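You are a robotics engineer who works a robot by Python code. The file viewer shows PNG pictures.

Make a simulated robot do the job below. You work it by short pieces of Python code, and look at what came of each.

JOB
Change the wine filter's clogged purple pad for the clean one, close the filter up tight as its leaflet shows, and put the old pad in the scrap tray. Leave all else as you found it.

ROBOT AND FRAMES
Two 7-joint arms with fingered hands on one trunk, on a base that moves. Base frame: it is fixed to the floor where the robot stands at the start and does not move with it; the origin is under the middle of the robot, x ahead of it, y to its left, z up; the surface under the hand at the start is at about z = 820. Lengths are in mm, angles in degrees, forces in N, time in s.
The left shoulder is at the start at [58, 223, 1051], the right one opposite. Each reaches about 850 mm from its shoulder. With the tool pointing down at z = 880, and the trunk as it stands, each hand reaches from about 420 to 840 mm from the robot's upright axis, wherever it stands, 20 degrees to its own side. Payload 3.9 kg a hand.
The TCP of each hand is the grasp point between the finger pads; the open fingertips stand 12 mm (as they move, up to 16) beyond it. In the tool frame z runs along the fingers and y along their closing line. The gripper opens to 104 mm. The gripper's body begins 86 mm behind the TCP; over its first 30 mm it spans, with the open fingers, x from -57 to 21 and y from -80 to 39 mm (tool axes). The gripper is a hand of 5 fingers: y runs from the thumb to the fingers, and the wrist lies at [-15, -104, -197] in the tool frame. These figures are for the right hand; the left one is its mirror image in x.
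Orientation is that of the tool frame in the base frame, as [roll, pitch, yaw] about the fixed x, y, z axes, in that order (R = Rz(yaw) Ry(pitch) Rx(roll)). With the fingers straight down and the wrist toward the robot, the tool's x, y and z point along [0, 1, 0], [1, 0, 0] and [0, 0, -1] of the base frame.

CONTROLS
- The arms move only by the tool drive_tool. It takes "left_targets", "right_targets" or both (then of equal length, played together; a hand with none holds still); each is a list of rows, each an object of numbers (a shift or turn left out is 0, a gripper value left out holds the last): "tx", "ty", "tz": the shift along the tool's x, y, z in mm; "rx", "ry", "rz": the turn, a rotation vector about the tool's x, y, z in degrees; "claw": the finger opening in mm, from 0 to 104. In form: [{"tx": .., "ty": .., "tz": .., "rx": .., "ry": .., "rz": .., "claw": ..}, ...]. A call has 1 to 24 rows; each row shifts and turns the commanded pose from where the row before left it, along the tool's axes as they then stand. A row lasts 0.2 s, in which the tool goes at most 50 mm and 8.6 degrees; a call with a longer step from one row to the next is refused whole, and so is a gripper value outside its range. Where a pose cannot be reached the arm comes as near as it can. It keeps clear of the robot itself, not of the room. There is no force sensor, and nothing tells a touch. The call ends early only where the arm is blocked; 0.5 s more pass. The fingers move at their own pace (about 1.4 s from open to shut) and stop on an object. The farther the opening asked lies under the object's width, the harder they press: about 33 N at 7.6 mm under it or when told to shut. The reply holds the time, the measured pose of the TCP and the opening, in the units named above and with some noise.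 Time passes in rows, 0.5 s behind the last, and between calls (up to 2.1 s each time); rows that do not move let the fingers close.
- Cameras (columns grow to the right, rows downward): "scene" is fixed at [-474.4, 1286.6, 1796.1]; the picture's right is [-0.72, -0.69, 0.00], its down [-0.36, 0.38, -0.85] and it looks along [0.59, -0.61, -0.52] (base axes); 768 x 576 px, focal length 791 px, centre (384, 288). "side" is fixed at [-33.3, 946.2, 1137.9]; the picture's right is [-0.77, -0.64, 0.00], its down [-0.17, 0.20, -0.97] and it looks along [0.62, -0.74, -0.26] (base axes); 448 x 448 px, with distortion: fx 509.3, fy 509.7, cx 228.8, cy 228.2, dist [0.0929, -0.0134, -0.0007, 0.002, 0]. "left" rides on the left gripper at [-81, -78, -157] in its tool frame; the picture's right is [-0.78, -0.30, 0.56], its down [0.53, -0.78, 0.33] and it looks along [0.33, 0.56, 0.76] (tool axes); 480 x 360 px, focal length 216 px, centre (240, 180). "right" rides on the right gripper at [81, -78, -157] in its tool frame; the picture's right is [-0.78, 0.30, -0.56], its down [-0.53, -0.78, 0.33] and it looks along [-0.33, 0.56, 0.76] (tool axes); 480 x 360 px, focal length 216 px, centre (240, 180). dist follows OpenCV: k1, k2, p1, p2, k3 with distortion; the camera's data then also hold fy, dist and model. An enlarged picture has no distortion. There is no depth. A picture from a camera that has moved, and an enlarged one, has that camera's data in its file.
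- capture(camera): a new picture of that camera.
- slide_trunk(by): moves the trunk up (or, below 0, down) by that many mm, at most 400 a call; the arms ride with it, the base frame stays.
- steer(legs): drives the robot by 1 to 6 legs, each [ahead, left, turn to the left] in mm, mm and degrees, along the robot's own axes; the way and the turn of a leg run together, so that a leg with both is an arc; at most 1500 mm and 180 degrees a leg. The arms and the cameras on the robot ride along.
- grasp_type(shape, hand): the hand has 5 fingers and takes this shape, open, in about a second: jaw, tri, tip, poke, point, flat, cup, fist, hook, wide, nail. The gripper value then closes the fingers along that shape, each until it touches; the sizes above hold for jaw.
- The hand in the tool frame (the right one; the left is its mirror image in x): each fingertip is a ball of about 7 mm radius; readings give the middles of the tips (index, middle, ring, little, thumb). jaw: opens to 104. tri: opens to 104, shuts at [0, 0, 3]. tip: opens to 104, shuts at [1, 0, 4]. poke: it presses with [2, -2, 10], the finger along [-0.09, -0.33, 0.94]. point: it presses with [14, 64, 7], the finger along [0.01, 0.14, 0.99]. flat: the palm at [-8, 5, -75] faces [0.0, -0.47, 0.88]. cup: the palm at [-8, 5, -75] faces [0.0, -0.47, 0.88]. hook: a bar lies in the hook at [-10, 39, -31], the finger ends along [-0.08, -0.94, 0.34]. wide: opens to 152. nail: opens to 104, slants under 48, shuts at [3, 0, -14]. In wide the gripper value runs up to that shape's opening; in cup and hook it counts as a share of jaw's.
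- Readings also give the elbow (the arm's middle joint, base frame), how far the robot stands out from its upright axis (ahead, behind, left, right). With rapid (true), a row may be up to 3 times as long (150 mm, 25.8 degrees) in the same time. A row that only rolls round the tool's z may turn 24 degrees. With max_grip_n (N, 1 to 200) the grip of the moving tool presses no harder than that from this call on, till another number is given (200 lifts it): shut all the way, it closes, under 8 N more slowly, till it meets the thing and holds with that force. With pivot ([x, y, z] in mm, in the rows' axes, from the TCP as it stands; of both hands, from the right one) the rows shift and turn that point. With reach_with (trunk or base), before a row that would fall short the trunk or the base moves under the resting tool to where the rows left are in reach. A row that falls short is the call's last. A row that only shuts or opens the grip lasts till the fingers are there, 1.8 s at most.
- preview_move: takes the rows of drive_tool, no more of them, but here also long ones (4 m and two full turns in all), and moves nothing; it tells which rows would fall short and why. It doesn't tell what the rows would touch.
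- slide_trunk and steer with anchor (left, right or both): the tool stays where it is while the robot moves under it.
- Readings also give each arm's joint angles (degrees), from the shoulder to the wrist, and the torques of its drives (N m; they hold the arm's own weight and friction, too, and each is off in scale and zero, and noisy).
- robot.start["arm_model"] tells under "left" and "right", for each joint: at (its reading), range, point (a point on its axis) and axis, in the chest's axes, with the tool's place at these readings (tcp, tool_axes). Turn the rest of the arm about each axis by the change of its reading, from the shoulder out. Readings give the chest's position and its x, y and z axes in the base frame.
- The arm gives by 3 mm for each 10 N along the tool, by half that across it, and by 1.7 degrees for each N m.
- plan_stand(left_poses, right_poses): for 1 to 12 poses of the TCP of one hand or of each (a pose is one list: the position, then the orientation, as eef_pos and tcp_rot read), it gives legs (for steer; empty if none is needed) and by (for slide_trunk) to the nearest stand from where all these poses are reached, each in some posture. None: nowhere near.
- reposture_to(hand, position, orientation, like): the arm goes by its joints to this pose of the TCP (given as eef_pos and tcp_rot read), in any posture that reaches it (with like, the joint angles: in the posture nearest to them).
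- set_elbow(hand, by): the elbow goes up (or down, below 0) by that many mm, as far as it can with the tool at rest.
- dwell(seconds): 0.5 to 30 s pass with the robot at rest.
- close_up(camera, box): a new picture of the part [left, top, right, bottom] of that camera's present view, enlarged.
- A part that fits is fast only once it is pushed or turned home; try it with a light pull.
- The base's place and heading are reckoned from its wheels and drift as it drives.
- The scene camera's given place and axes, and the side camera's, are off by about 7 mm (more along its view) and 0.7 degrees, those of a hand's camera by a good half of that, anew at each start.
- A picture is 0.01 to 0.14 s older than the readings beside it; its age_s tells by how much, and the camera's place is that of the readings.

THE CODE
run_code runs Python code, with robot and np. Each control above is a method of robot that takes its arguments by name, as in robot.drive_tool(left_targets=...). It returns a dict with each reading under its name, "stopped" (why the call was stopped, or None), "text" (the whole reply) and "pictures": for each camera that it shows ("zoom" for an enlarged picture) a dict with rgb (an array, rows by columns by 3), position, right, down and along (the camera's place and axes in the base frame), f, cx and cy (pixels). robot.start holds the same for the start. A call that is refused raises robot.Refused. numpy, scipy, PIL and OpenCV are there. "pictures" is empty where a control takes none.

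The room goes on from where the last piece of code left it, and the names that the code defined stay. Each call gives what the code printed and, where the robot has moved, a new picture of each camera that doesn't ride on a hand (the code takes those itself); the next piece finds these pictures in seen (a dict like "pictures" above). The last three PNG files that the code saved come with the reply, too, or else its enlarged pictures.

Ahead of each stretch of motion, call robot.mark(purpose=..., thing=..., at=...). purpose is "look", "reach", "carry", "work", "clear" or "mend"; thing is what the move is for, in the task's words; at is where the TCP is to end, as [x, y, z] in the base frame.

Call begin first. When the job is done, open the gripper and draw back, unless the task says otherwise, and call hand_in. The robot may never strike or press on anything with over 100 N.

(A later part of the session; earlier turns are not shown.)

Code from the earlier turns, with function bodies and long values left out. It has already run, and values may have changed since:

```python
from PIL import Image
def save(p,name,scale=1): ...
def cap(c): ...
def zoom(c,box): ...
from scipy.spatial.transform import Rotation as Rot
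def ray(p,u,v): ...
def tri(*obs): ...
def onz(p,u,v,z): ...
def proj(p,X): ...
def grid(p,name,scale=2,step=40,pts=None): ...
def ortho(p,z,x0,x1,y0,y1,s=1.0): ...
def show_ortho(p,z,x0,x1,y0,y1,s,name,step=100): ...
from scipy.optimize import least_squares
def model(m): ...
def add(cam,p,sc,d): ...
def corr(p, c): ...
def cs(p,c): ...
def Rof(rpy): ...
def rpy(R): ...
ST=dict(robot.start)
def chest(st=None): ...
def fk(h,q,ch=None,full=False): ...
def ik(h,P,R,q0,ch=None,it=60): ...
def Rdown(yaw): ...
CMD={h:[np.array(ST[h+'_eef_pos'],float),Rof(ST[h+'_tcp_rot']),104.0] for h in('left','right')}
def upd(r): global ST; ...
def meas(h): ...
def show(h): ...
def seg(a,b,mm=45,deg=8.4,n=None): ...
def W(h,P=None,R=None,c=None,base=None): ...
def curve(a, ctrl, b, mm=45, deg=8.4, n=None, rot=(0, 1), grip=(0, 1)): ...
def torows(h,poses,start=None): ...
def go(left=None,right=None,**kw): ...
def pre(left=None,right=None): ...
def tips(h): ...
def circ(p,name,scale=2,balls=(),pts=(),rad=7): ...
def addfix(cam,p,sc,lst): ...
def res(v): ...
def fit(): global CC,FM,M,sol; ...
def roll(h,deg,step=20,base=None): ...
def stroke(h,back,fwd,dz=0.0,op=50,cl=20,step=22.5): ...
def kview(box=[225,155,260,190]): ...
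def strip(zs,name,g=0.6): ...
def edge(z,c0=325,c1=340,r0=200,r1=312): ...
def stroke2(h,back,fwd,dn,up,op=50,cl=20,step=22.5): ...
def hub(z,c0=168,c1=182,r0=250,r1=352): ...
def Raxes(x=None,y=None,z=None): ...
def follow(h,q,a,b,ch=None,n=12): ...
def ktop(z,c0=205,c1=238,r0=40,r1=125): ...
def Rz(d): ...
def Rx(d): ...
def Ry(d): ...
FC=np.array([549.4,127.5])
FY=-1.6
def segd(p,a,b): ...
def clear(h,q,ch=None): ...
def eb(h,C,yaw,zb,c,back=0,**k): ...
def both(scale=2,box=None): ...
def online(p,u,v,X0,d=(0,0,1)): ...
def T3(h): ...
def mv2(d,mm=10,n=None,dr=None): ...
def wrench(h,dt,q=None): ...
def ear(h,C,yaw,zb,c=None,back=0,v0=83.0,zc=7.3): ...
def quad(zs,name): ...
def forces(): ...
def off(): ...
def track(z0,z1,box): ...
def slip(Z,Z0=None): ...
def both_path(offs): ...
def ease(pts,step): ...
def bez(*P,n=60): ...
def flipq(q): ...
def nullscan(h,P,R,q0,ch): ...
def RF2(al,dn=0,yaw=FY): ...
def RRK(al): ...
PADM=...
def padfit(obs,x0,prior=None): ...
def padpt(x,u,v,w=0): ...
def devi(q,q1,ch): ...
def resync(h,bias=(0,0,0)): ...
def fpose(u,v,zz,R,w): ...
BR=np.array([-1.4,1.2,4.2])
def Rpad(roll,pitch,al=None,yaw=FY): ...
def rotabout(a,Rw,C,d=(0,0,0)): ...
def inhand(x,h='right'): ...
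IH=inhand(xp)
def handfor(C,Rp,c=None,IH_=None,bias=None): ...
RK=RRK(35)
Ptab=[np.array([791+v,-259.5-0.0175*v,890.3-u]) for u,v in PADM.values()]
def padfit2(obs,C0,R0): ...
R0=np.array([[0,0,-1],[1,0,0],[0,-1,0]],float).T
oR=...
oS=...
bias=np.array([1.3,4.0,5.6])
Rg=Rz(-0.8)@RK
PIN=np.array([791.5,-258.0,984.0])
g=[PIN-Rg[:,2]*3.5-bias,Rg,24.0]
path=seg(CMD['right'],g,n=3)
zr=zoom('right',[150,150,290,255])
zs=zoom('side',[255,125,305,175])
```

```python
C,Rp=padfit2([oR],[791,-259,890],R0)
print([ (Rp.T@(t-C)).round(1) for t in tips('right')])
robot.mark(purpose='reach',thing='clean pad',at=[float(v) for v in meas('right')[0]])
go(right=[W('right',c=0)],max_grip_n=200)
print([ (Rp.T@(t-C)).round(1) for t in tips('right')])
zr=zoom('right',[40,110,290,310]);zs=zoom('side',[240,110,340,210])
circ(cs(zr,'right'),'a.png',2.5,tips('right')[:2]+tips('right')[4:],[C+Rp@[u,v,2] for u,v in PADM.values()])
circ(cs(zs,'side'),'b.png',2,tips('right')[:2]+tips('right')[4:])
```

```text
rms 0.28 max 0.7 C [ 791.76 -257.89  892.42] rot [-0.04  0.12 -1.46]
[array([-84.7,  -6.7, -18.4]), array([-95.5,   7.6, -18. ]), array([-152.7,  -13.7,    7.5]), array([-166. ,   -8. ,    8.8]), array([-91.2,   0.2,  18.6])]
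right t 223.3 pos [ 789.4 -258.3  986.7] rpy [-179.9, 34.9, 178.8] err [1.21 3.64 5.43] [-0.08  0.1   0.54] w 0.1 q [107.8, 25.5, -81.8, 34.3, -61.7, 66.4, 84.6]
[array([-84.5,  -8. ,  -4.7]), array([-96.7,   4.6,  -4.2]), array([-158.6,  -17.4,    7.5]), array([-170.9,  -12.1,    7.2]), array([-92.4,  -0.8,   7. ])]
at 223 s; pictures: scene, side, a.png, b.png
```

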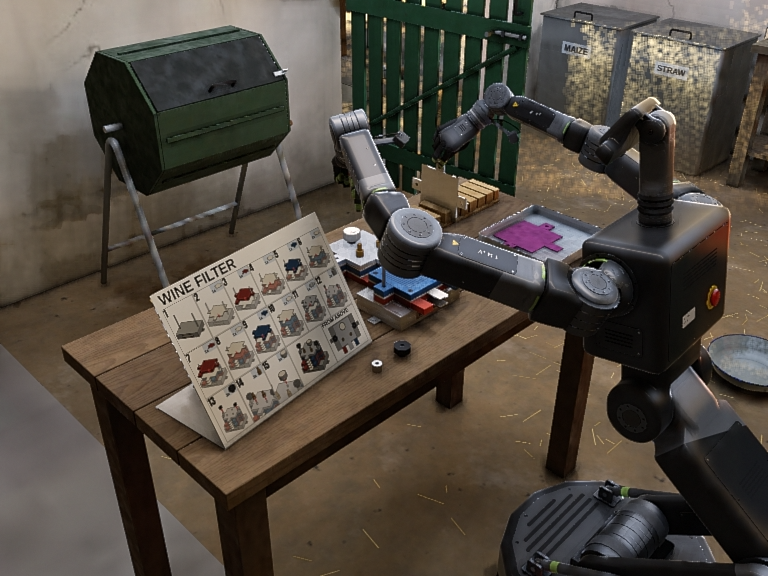

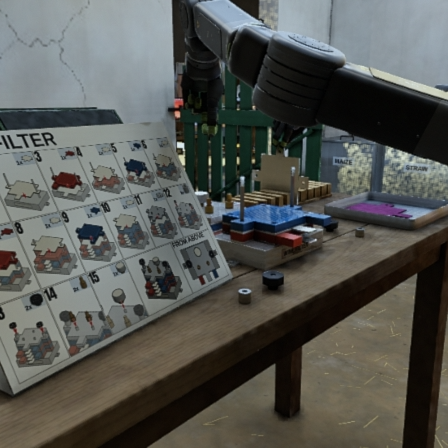

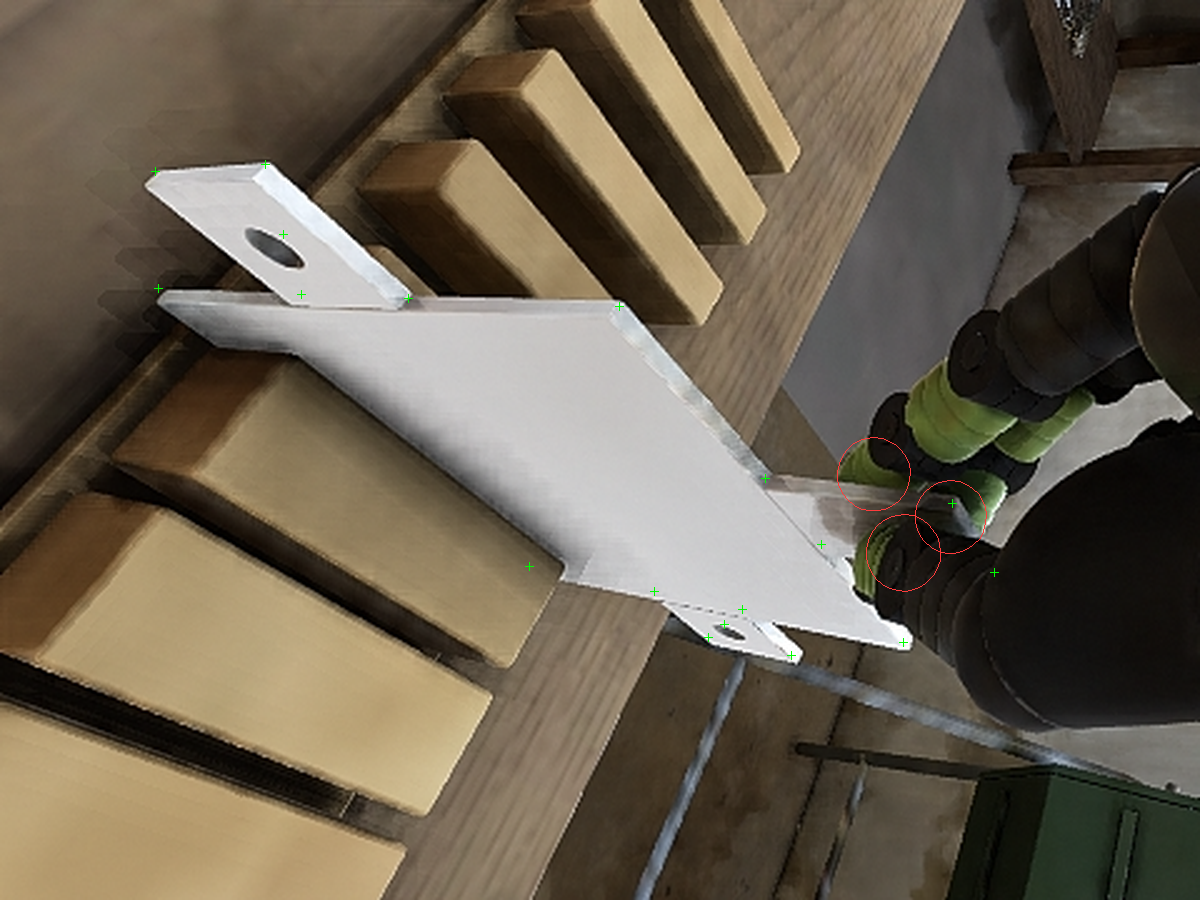

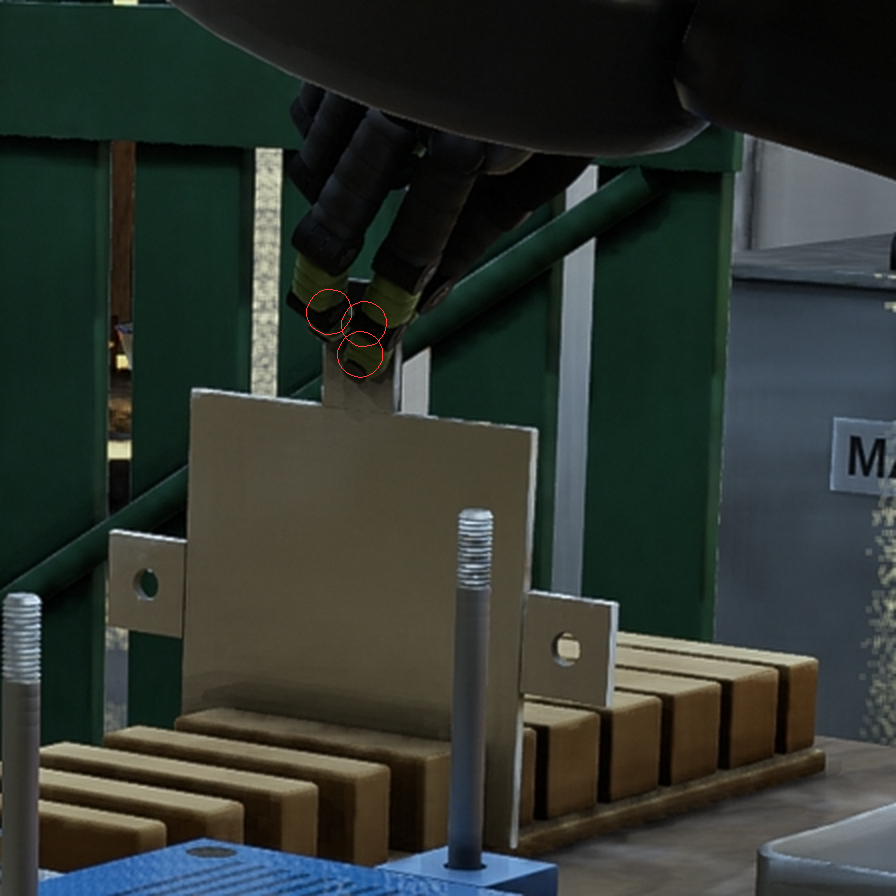

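```python
p,R=meas('right')
IH0=(R.T@(C-p),R.T@Rp)   # nominal, as it stood
# expected settled in-hand pose from the old pad
print(IH0,IH)
IHe=(np.array([54.5,-2.0,77.5]),IH[1])
tgt=handfor([FC[0],FC[1],1004],Rz(FY),0,IHe)
print(tgt[0],rpy(tgt[1]))
a=CMD['right']
up=[W('right',a[0]+[0,0,d]) for d in(8,24,46)]
path=up+curve(up[-1],[up[-1][0]+[-15,0,50],[520,-130,1075],[450,40,1065]],tgt,mm=34,deg=8.0,rot=(0,0.8))
q=np.array(ST['right_joint angles'])
G=np.array([[u,v,0] for u in np.linspace(-65,65,14) for v in np.linspace(-65,65,14)]+[[u,v,0] for u in(-15,0,15) for v in(-97,-81,81,97)])
LH=np.array(tips('left'))
for w in path:
    q,e=ik('right',w[0],w[1],q);X=w[0]+BR+(w[1]@(IHe[0][:,None]+IHe[1]@G.T)).T
    dr=min(np.linalg.norm(X-np.array([x,y,983.5]),axis=1).min() for x,y in((552,209.4),(546.8,45.8)))
    print(w[0].round(0),q.round(0),round(e,1),'minz',X[:,2].min().round(0),'rod',dr.round(0),'Lh',min(np.linalg.norm(X-t,axis=1).min() for t in LH).round(0))
print(len(path))
```

```text
(array([52.02,  0.59, 78.67]), array([[ 0.57, -0.82,  0.  ],
       [ 0.  , -0.  , -1.  ],
       [ 0.82,  0.57, -0.  ]])) (array([56.08, -1.82, 75.88]), array([[ 0.59, -0.8 ,  0.05],
       [-0.03, -0.08, -1.  ],
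       [ 0.8 ,  0.59, -0.07]]))
[ 456.04  126.7  1000.87] [-94.17  -2.7  -55.05]
[ 788. -262.  989.] [108.  26. -82.  34. -62.  66.  85.] 0.0 minz 832.0 rod 337.0 Lh 421.0
[ 788. -262. 1005.] [109.  24. -82.  32. -62.  68.  85.] 0.0 minz 848.0 rod 334.0 Lh 418.0
[ 788. -262. 1027.] [112.  22. -82.  27. -62.  71.  84.] 0.0 minz 870.0 rod 331.0 Lh 414.0
[ 769. -254. 1045.] [113.  28. -83.  42. -64.  68.  86.] 0.0 minz 887.0 rod 331.0 Lh 411.0
[ 746. -242. 1053.] [115.  33. -84.  56. -67.  66.  87.] 0.0 minz 893.0 rod 326.0 Lh 404.0
[ 722. -228. 1058.] [116.  37. -85.  67. -70.  64.  88.] 0.0 minz 899.0 rod 314.0 Lh 391.0
[ 699. -213. 1061.] [118.  40. -86.  76. -73.  63.  88.] 0.0 minz 906.0 rod 300.0 Lh 369.0
[ 677. -197. 1064.] [119.  42. -87.  84. -76.  62.  88.] 0.0 minz 913.0 rod 287.0 Lh 343.0
[ 655. -180. 1065.] [120.  43. -88.  91. -79.  61.  88.] 0.0 minz 922.0 rod 270.0 Lh 317.0
[ 633. -163. 1066.] [122.  43. -88.  98. -83.  61.  88.] 0.0 minz 932.0 rod 248.0 Lh 292.0
[ 612. -144. 1066.] [123.  43. -89. 104. -86.  61.  88.] 0.0 minz 943.0 rod 222.0 Lh 267.0
[ 592. -126. 1066.] [125.  42. -90. 109. -89.  61.  87.] 0.0 minz 956.0 rod 194.0 Lh 242.0
[ 572. -106. 1065.] [126.  41. -90. 113. -93.  61.  87.] 0.0 minz 969.0 rod 165.0 Lh 211.0
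[ 553.  -85. 1064.] [127.  39. -91. 117. -96.  62.  87.] 0.0 minz 983.0 rod 137.0 Lh 181.0
[ 535.  -64. 1061.] [128.  36. -92. 121. -99.  63.  87.] 0.0 minz 997.0 rod 112.0 Lh 154.0
[ 519.  -42. 1058.] [ 129.   33.  -92.  123. -103.   64.   86.] 0.0 minz 1011.0 rod 92.0 Lh 130.0
[ 503.  -19. 1055.] [ 130.   29.  -93.  125. -106.   65.   85.] 0.0 minz 1024.0 rod 78.0 Lh 105.0
[ 489.    4. 1050.] [ 131.   25.  -94.  126. -109.   66.   84.] 0.0 minz 1036.0 rod 69.0 Lh 90.0
[ 477.   28. 1044.] [ 132.   20.  -95.  126. -112.   67.   82.] 0.0 minz 1047.0 rod 64.0 Lh 72.0
[ 468.   53. 1037.] [ 132.   15.  -95.  125. -113.   68.   86.] 0.0 minz 1040.0 rod 56.0 Lh 61.0
[ 460.   78. 1027.] [ 131.    9.  -95.  122. -114.   69.   89.] 0.0 minz 1031.0 rod 47.0 Lh 61.0
[ 456.  103. 1016.] [ 130.    4.  -96.  119. -116.   69.   92.] 0.0 minz 1019.0 rod 36.0 Lh 57.0
[ 456.  127. 1001.] [ 129.   -1.  -97.  116. -118.   69.   93.] 0.0 minz 1004.0 rod 21.0 Lh 60.0
23
at 223 s; pictures: none, as the robot has not moved
```

```python
robot.mark(purpose='carry',thing='clean pad',at=[float(v) for v in tgt[0]+BR])
go(right=path)
zr=zoom('right',[40,110,290,310]);zs=zoom('side',[215,130,335,250]);zl=zoom('left',[300,110,480,350])
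p,R=meas('right');C=p+R@IHe[0];Rp=R@IHe[1]
PP=[C+Rp@[u,v,2] for u,v in PADM.values()];RT=[np.array([552,209.4,983.5]),np.array([546.8,45.8,983.5])]
circ(cs(zr,'right'),'a.png',2.5,[],PP+RT);circ(cs(zs,'side'),'b.png',2.5,[],PP+RT);circ(cs(zl,'left'),'c.png',2.5,[],PP+RT)
print(np.asarray(zl['rgb']).shape)
```

```text
right t 229.1 pos [ 454.8  128.  1003.8] rpy [-94.3, -2.9, -54.8] err [-1.24  1.3   2.93] [-0.24 -0.01  0.24] w 0.1 q [128.5, -0.3, -97.1, 116.2, -118.0, 69.2, 92.8]
(360, 480, 3)
at 229 s; pictures: scene, side, a.png, b.png, c.png
```

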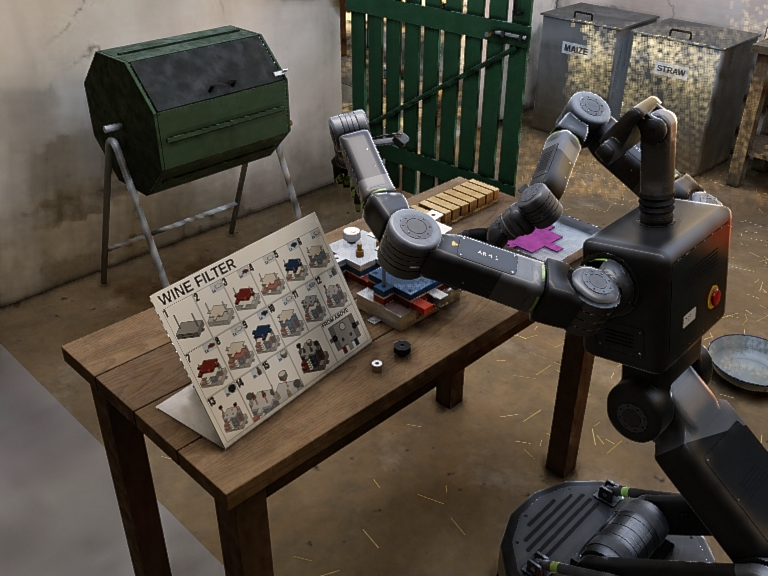

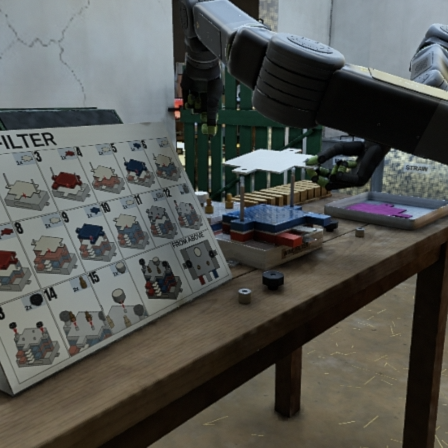

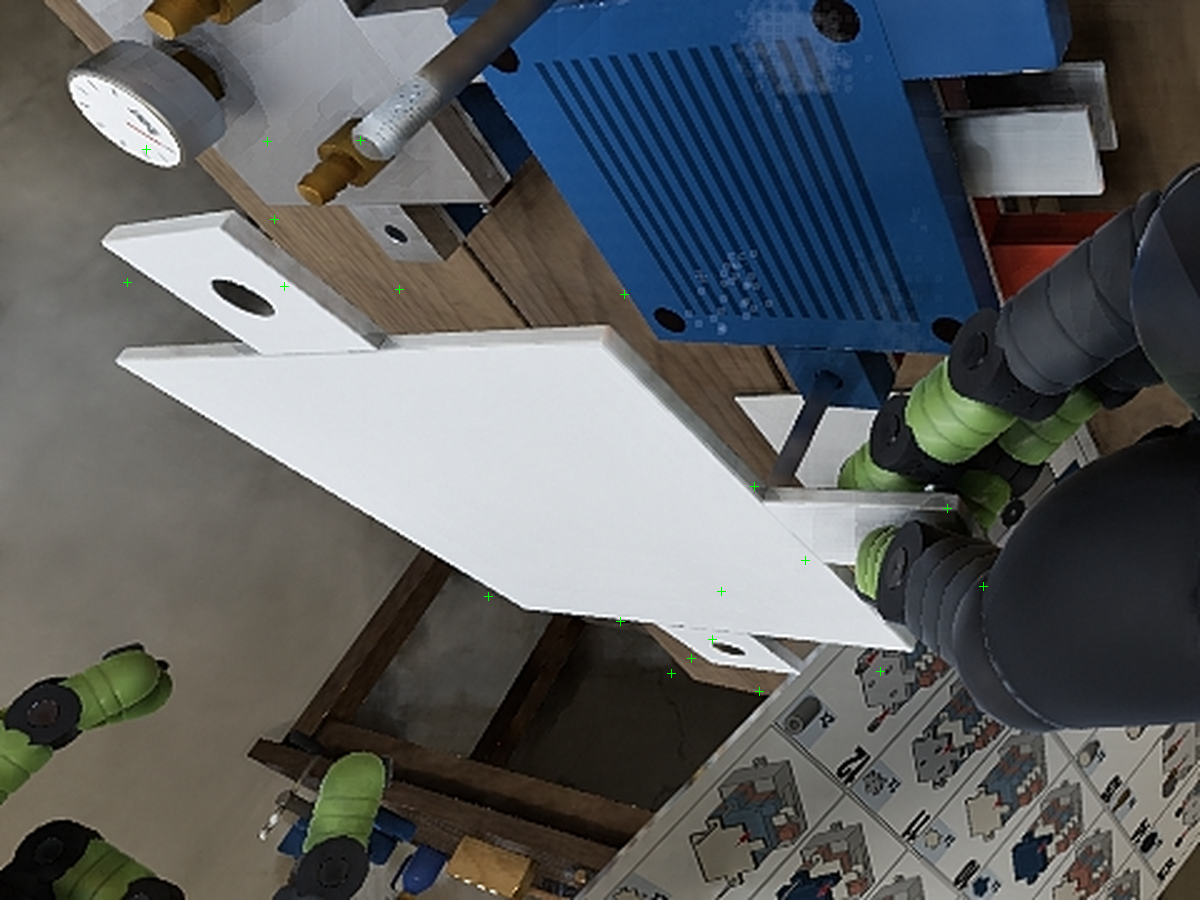

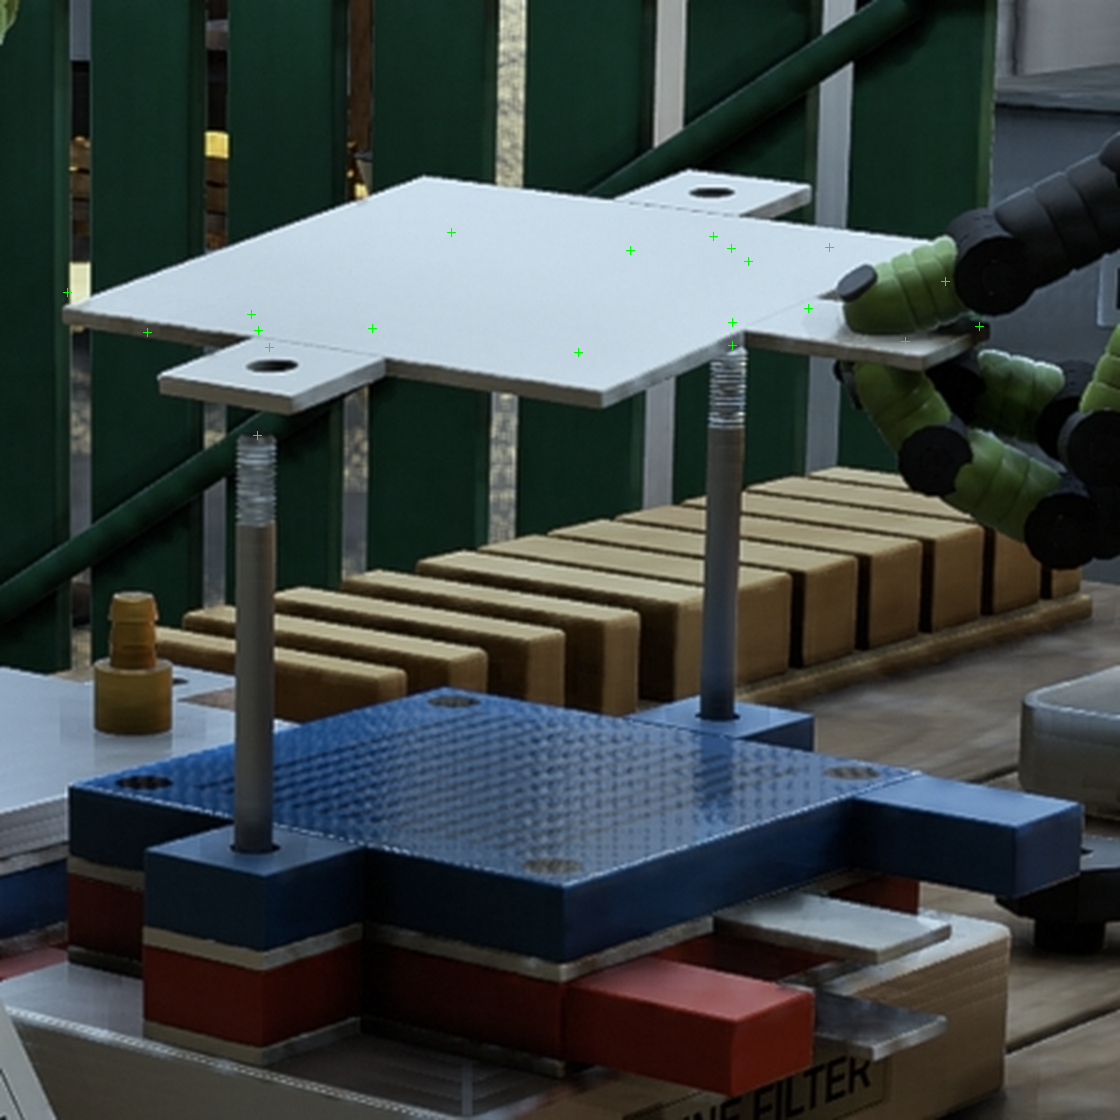

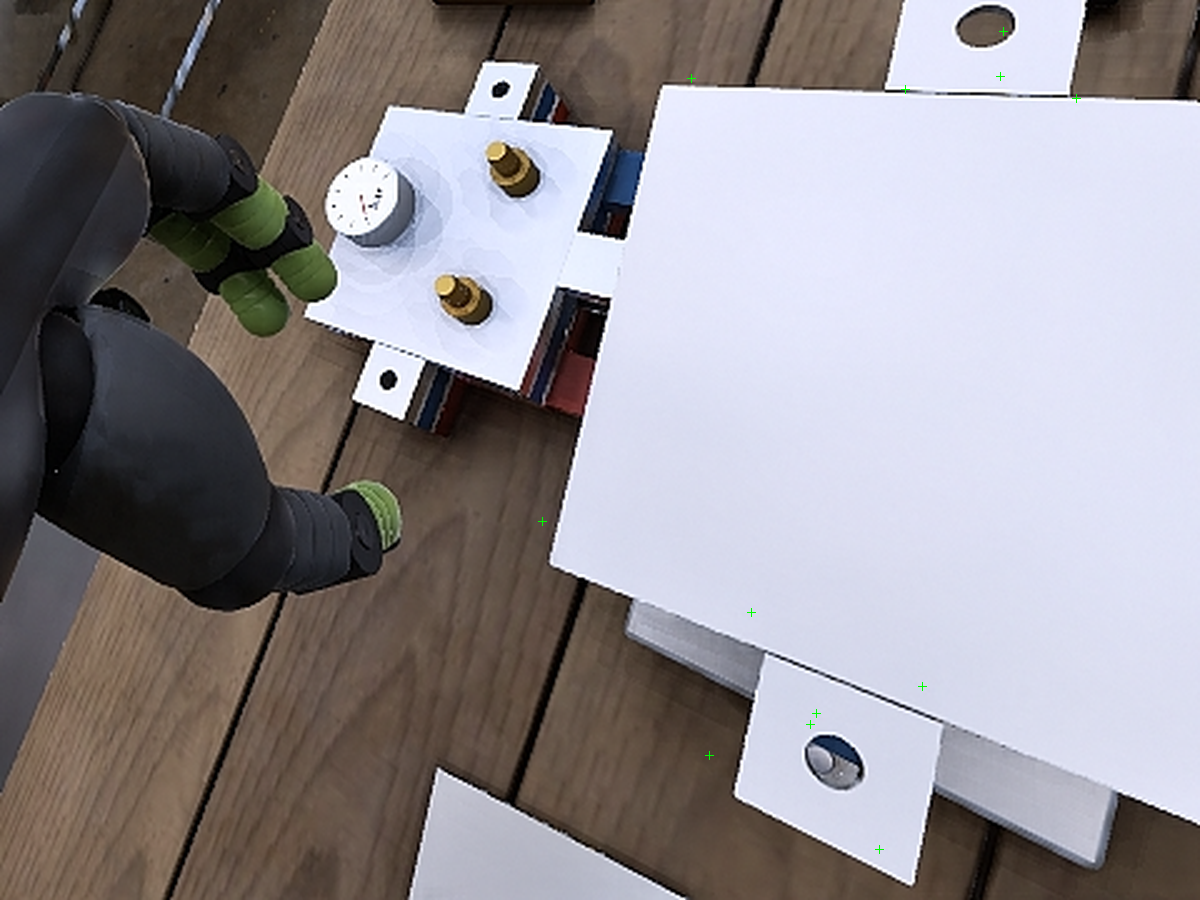

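```python
oR=(cs(zr,'right'),2.5,2,dict(eRof=(103,245),eRon=(222,231),eRin=(376,350),eRif=(260,354),nearR=(603,345),farR=(116,363),farL=(525,608),nearL=(913,651),tabR0=(763,503),hR=(243,297),hL=(729,648),eLon=(796,673)))
oS=(cs(zs,'side'),2.5,2,dict(farL=(64,309),farR=(425,177),nearL=(602,391),eLof=(160,377),eLon=(291,399),eLin=(384,359),hL=(273,366),hR=(711,192),eRof=(688,170),eRon=(810,185),tabL0=(744,331),tabL1=(923,356)))
oL=(cs(zl,'left'),2.5,2,dict(farR=(663,85),farL=(551,564),eLif=(765,654),eLof=(734,794),eLon=(913,885),eLin=(943,724),hL=(834,762),hR=(986,26),eRif=(886,90),eRin=(1070,96)))
for o in([oR],[oS],[oL],[oR,oS]):
    C,Rp=padfit2(o,[549,127,1004],np.eye(3));print('  rpy',rpy(Rp),'hL',C+Rp@[0,81.7,0],'hR',C+Rp@[0,-81.7,0])
print('rodL by left',onz(cs(zl,'left'),821/2.5,761/2.5,983.5))
print('rodR by right',onz(cs(zr,'right'),366/2.5,145/2.5,983.5))
print('rods by side',onz(cs(zs,'side'),257/2.5,437/2.5,983.5))
print(meas('left'),ST['chest position'])
```

```text
rms 0.39 max 1.2 C [ 547.59  133.85 1005.58] rot [-6.91 -2.35  1.75]
  rpy [-6.94 -2.24  1.89] hL [545.31 214.92 995.7 ] hR [ 549.88   52.78 1015.45]
rms 0.19 max 0.5 C [ 546.92  133.09 1006.03] rot [-6.85 -2.37  1.91]
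  rpy [-6.89 -2.25  2.05] hL [544.41 214.16 996.24] hR [ 549.43   52.01 1015.83]
rms 0.34 max 0.6 C [ 548.45  134.37 1007.1 ] rot [-7.69 -1.72  1.46]
  rpy [-7.71 -1.62  1.57] hL [546.54 215.31 996.14] hR [ 550.37   53.44 1018.06]
rms 0.36 max 1.0 C [ 546.81  133.31 1005.97] rot [-6.88 -2.3   1.8 ]
  rpy [-6.92 -2.19  1.94] hL [544.45 214.38 996.14] hR [ 549.17   52.23 1015.8 ]
rodL by left [549.08 218.43 983.5 ]
rodR by right [546.49  46.93 983.5 ]
rods by side [551.2  210.44 983.5 ]
(array([ 657.5,  181.1, 1062.1]), array([[ 0.7 ,  0.71,  0.  ],
       [ 0.71, -0.7 , -0.  ],
       [ 0.  ,  0.  , -1.  ]])) [48.6, -40.4, 1057.9]
at 229 s; pictures: none, as the robot has not moved
```

```python
p,R=meas('right');IHc=(R.T@(C-p),R.T@Rp);print(IHc)
# move by the measured error, relative to the command
Rw=Rz(FY)@Rp.T
T=np.array([549.0,128.4,991.0])
b=CMD['right'];bias=p-b[0]
t1=[T+Rw@(p-C)-bias,Rw@b[1],0.0]
mid=seg(b,t1,n=3)
mid[0][0][2]+=3;mid[1][0][2]+=3
robot.mark(purpose='carry',thing='clean pad',at=[float(v) for v in t1[0]+bias])
go(right=mid)
def padviews():
    global zr,zs,zl,zl1,zl2
    zr=zoom('right',[40,110,290,310]);zs=zoom('side',[215,130,335,250])
    pl=cs(cap('left'),'left');out=[]
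    for X in RT:
        u,v=proj(pl,X);out.append(zoom('left',[int(u-40),int(v-30),int(u+40),int(v+30)]))
    zl1,zl2=out
    p,R=meas('right');C=p+R@IHc[0];Rp=R@IHc[1];print('pad',C,rpy(Rp))
    PP=[C+Rp@[u,v,2] for u,v in PADM.values()]
    circ(cs(zr,'right'),'a.png',2.5,[],PP+RT);circ(cs(zs,'side'),'b.png',2.5,[],PP+RT)
    ims=[np.asarray(circ(cs(z,'left'),None,1.5,[],PP+RT)) for z in out]
    Image.fromarray(np.hstack(ims)).save('c.png')
padviews()
```

```text
(array([48.75, -5.57, 78.05]), array([[ 0.55, -0.83, -0.07],
       [-0.07,  0.04, -1.  ],
       [ 0.83,  0.55, -0.04]]))
right t 230.2 pos [457.3 129.6 993. ] rpy [-92.4, 4.2, -58.0] err [-0.76  2.27  3.85] [-0.17  0.1   0.44] w 0.1 q [124.9, -0.1, -97.3, 117.2, -123.7, 69.5, 101.6]
pad [549.48 129.67 991.72] [ 0.06  0.13 -1.41]
at 230 s; pictures: scene, side, a.png, b.png, c.png
```

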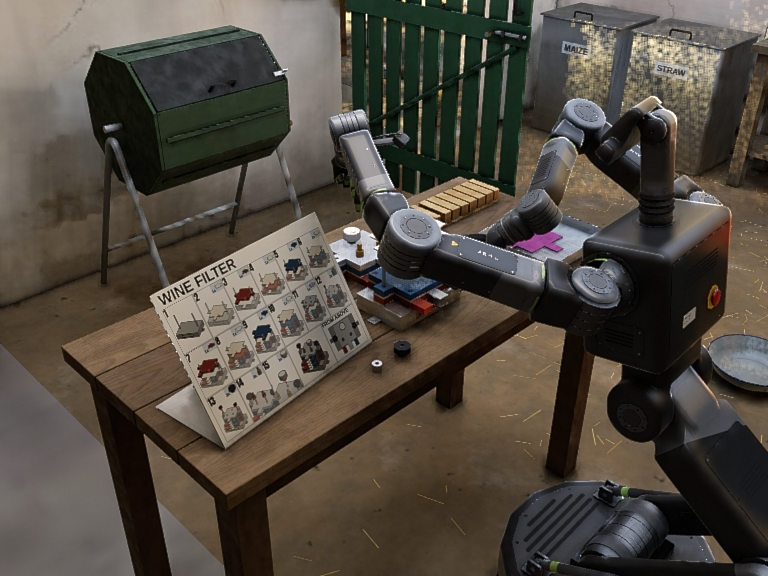

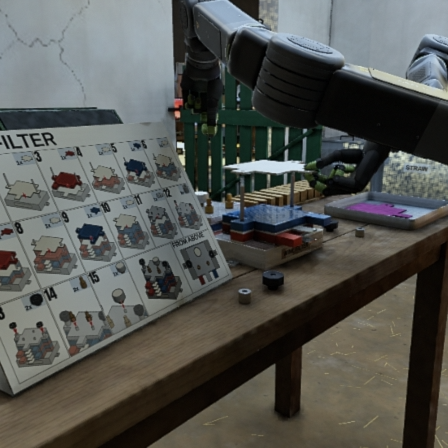

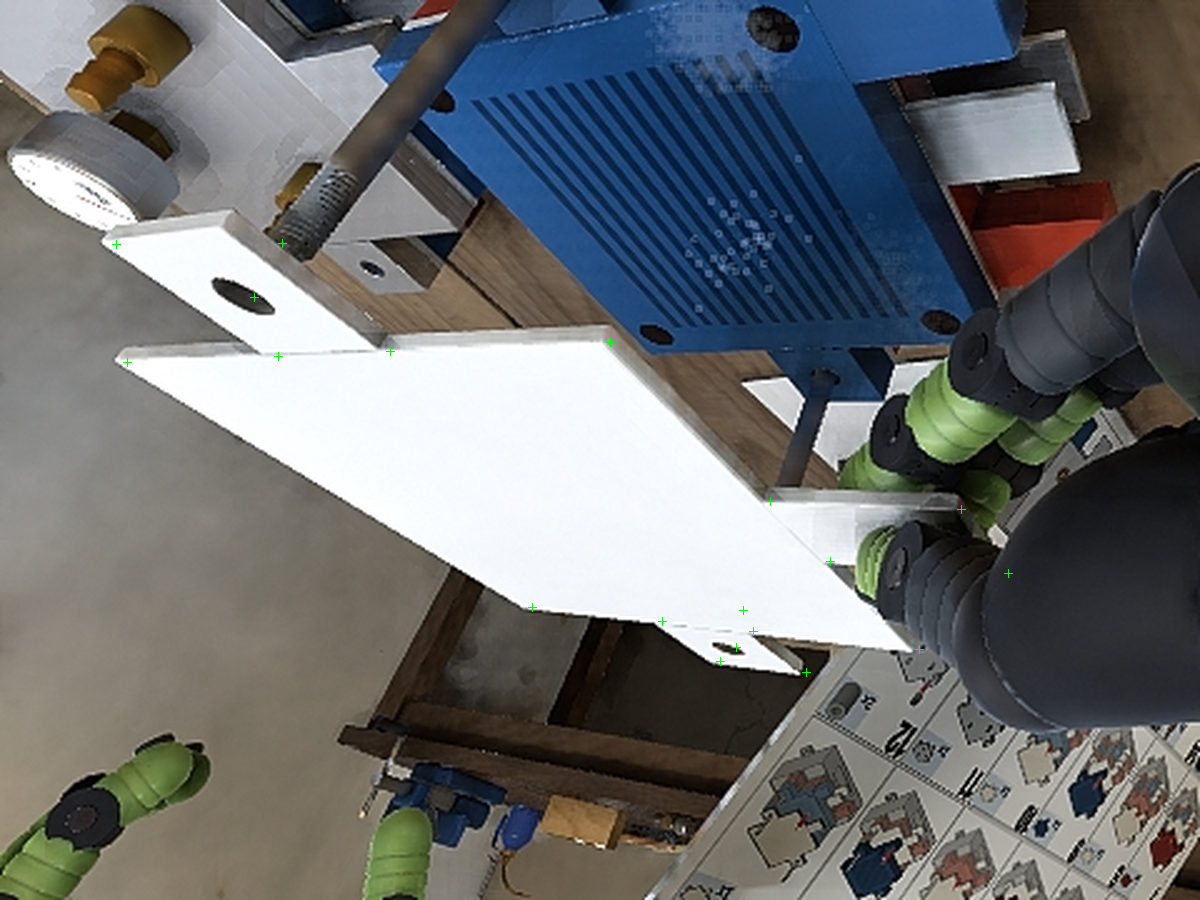

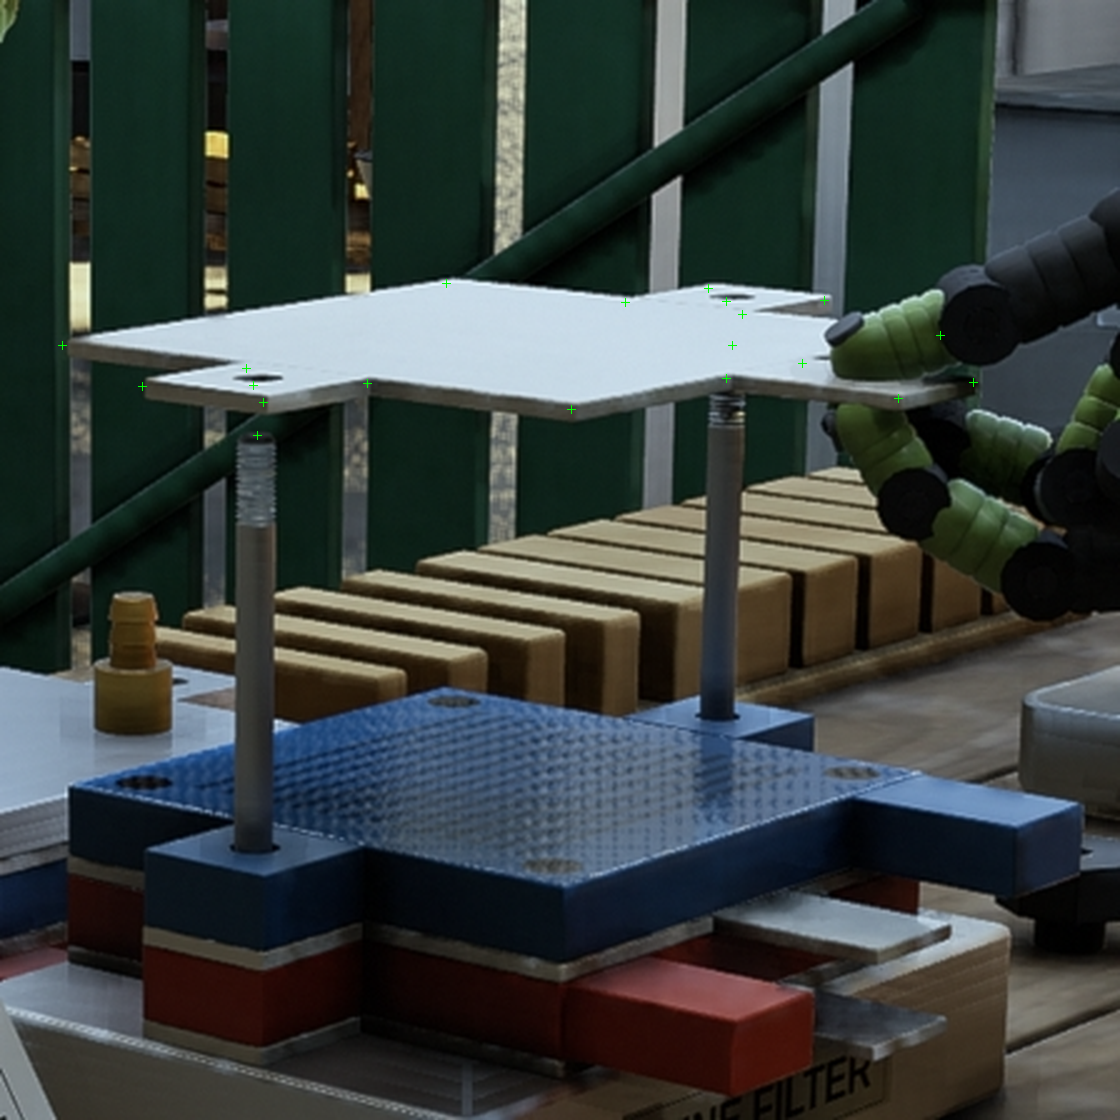

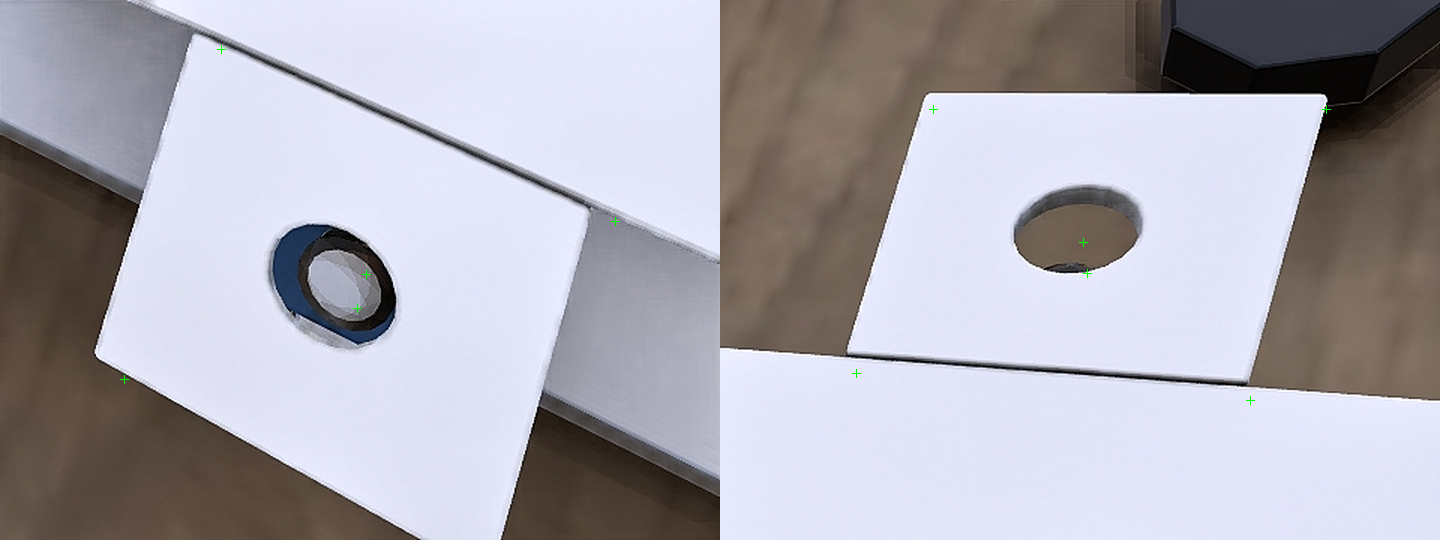

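```python
a=cs(zl1,'left');b=cs(zl2,'left')
for zt in(993.7,995):
    print(zt,'L rod-hole',onz(a,346/1.5,284/1.5,983.5)-onz(a,334/1.5,286/1.5,zt),'R',onz(b,344/1.5,290/1.5,983.5)-onz(b,358/1.5,228/1.5,zt))
oR=(cs(zr,'right'),2.5,2,oR[3])
oS=(cs(zs,'side'),2.5,2,dict(farL=(67,340),farR=(453,279),nearL=(576,403),eLof=(146,379),eLon=(268,397),eLin=(372,378),hL=(258,378),hR=(732,297),eRof=(712,284),eRon=(830,295),tabL1=(903,393)))
for o in([oR],[oS],[oR,oS]):
    C,Rp=padfit2(o,[549,127,1004],np.eye(3));print('  hL',C+Rp@[0,81.7,0],'hR',C+Rp@[0,-81.7,0])
print('rodR by right',onz(cs(zr,'right'),286/2.5,244/2.5,983.5))
```

```text
993.7 L rod-hole [ -0.3    0.57 -10.2 ] R [  0.22   1.39 -10.2 ]
995 L rod-hole [ -0.23   0.73 -11.5 ] R [  0.26   0.62 -11.5 ]
rms 0.39 max 1.2 C [550.65 128.39 992.63] rot [ 0.01  0.03 -1.82]
  hL [553.25 210.05 992.65] hR [548.05  46.73 992.62]
rms 0.14 max 0.4 C [548.83 128.88 992.82] rot [ 0.14  0.08 -1.53]
  hL [551.02 210.55 993.02] hR [546.65  47.21 992.61]
rms 0.38 max 1.2 C [549.77 127.81 992.79] rot [ 0.04  0.11 -1.7 ]
  hL [552.19 209.47 992.85] hR [547.34  46.14 992.73]
rodR by right [545.98  45.97 983.5 ]
at 230 s; pictures: none, as the robot has not moved
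```

```python
robot.mark(purpose='carry',thing='clean pad',at=[457.5,129.5,918.0])
a=CMD['right']
go(right=[W('right',a[0]+[0,0.5,-d]) for d in(4,8,12,17,23)])
padviews()
```

```text
right t 231.5 pos [456.9 129.9 969.6] rpy [-92.4, 4.1, -58.0] err [-1.16  2.07  3.45] [-0.25  0.04  0.44] w 0.1 q [122.3, -1.1, -99.6, 117.8, -127.8, 69.9, 103.8]
pad [549.08 129.97 968.41] [-0.02  0.07 -1.41]
at 231 s; pictures: scene, side, a.png, b.png, c.png
```

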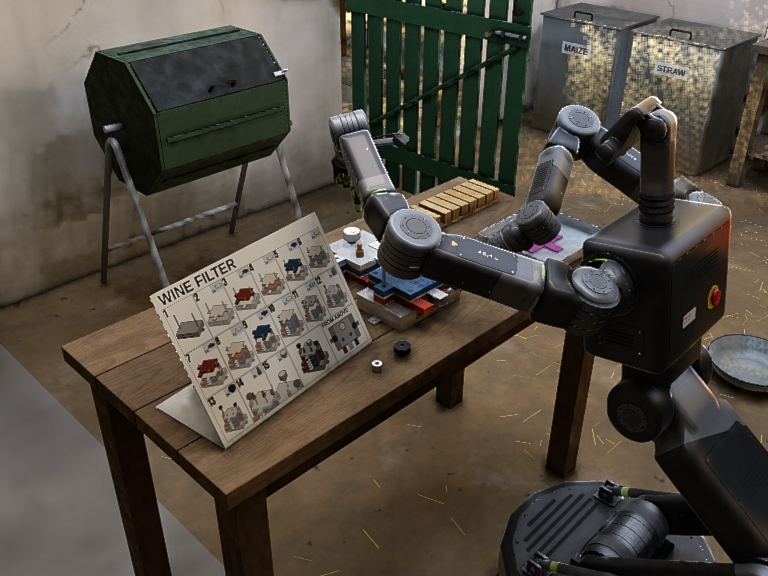

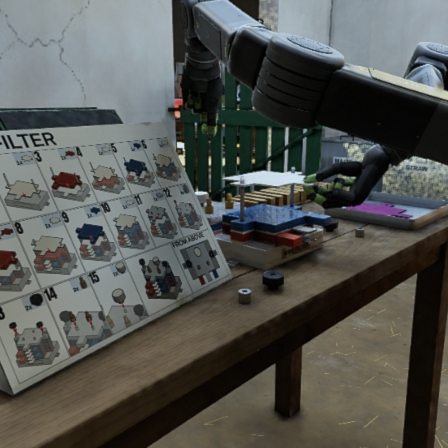

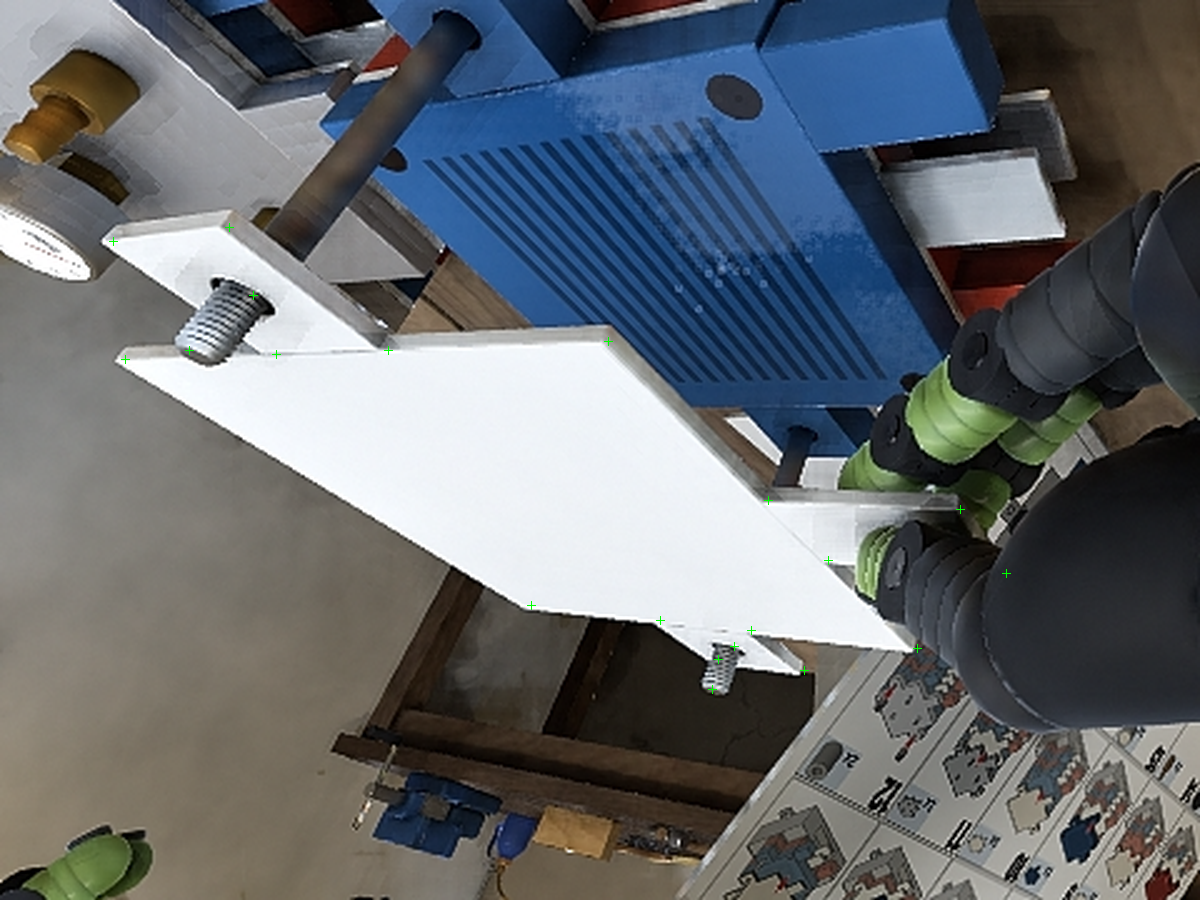

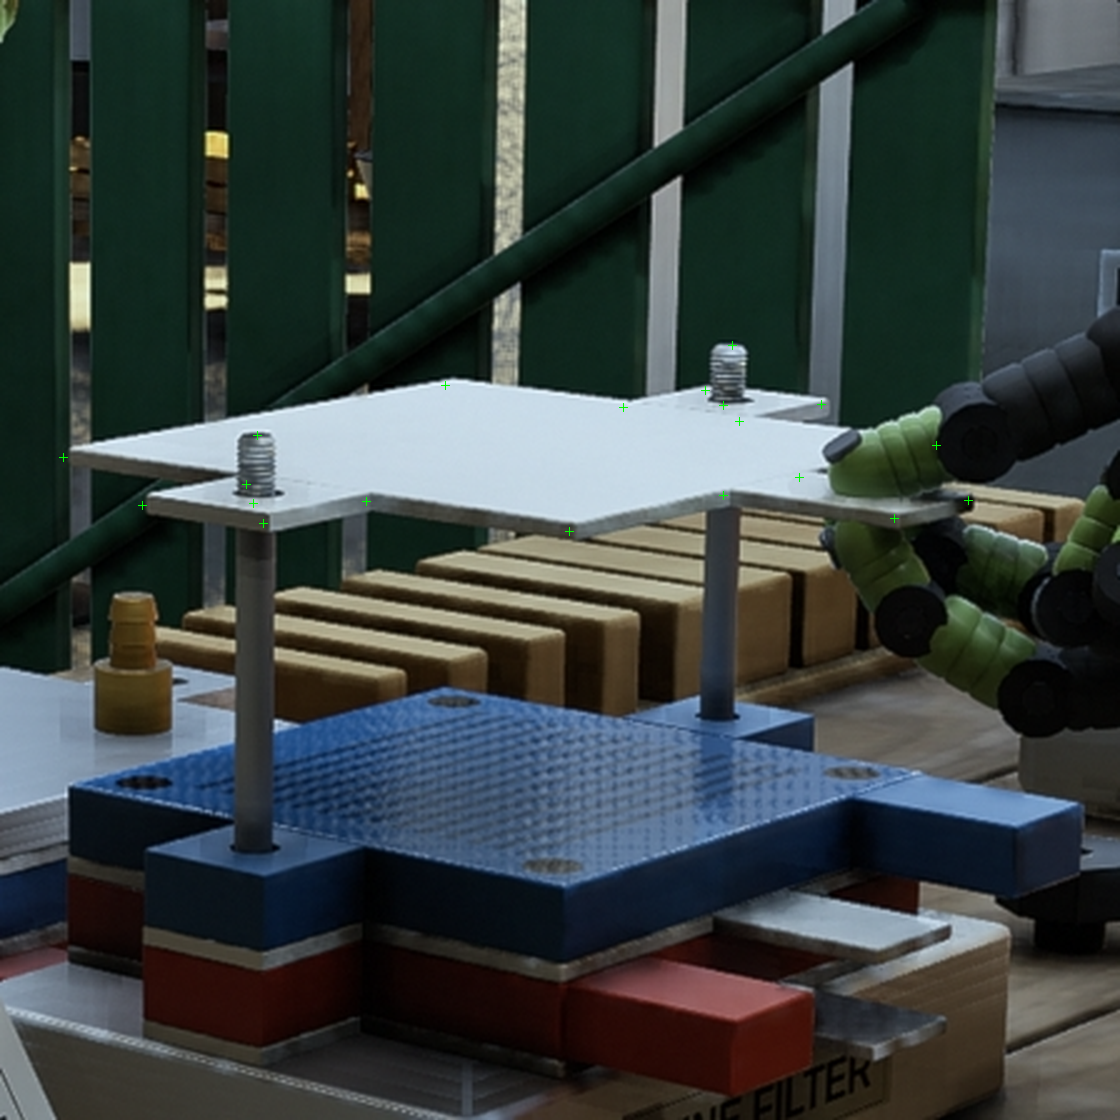

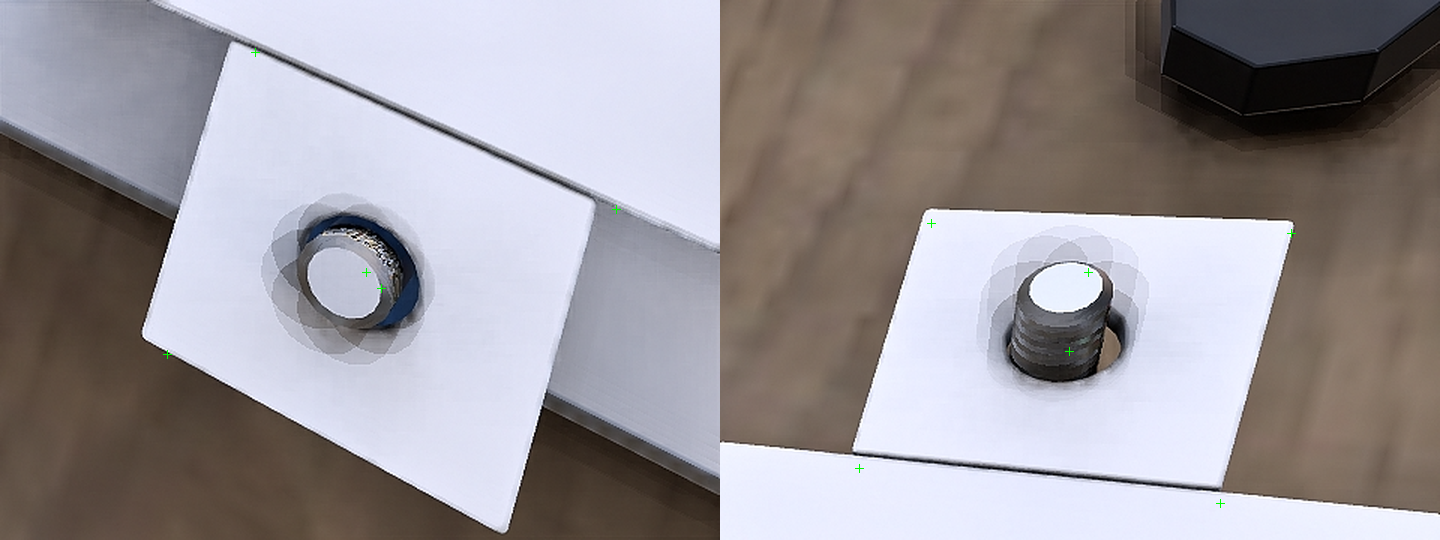

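```python
z1=zoom('side',[295,165,355,225]);z2=zoom('right',[195,125,315,215])
circ(cs(z1,'side'),'a.png',2,tips('right'));circ(cs(z2,'right'),'b.png',2,tips('right'))
print(ST['right_fingertips'])
```

```text
[[8.7, 4.8, 3.4], [-8.9, 5.7, 3.4], [-25.1, -4.1, -66.4], [-36.5, -5.2, -69.6], [-0.3, -6.5, 2.5]]
at 231 s; pictures: a.png, b.png
```

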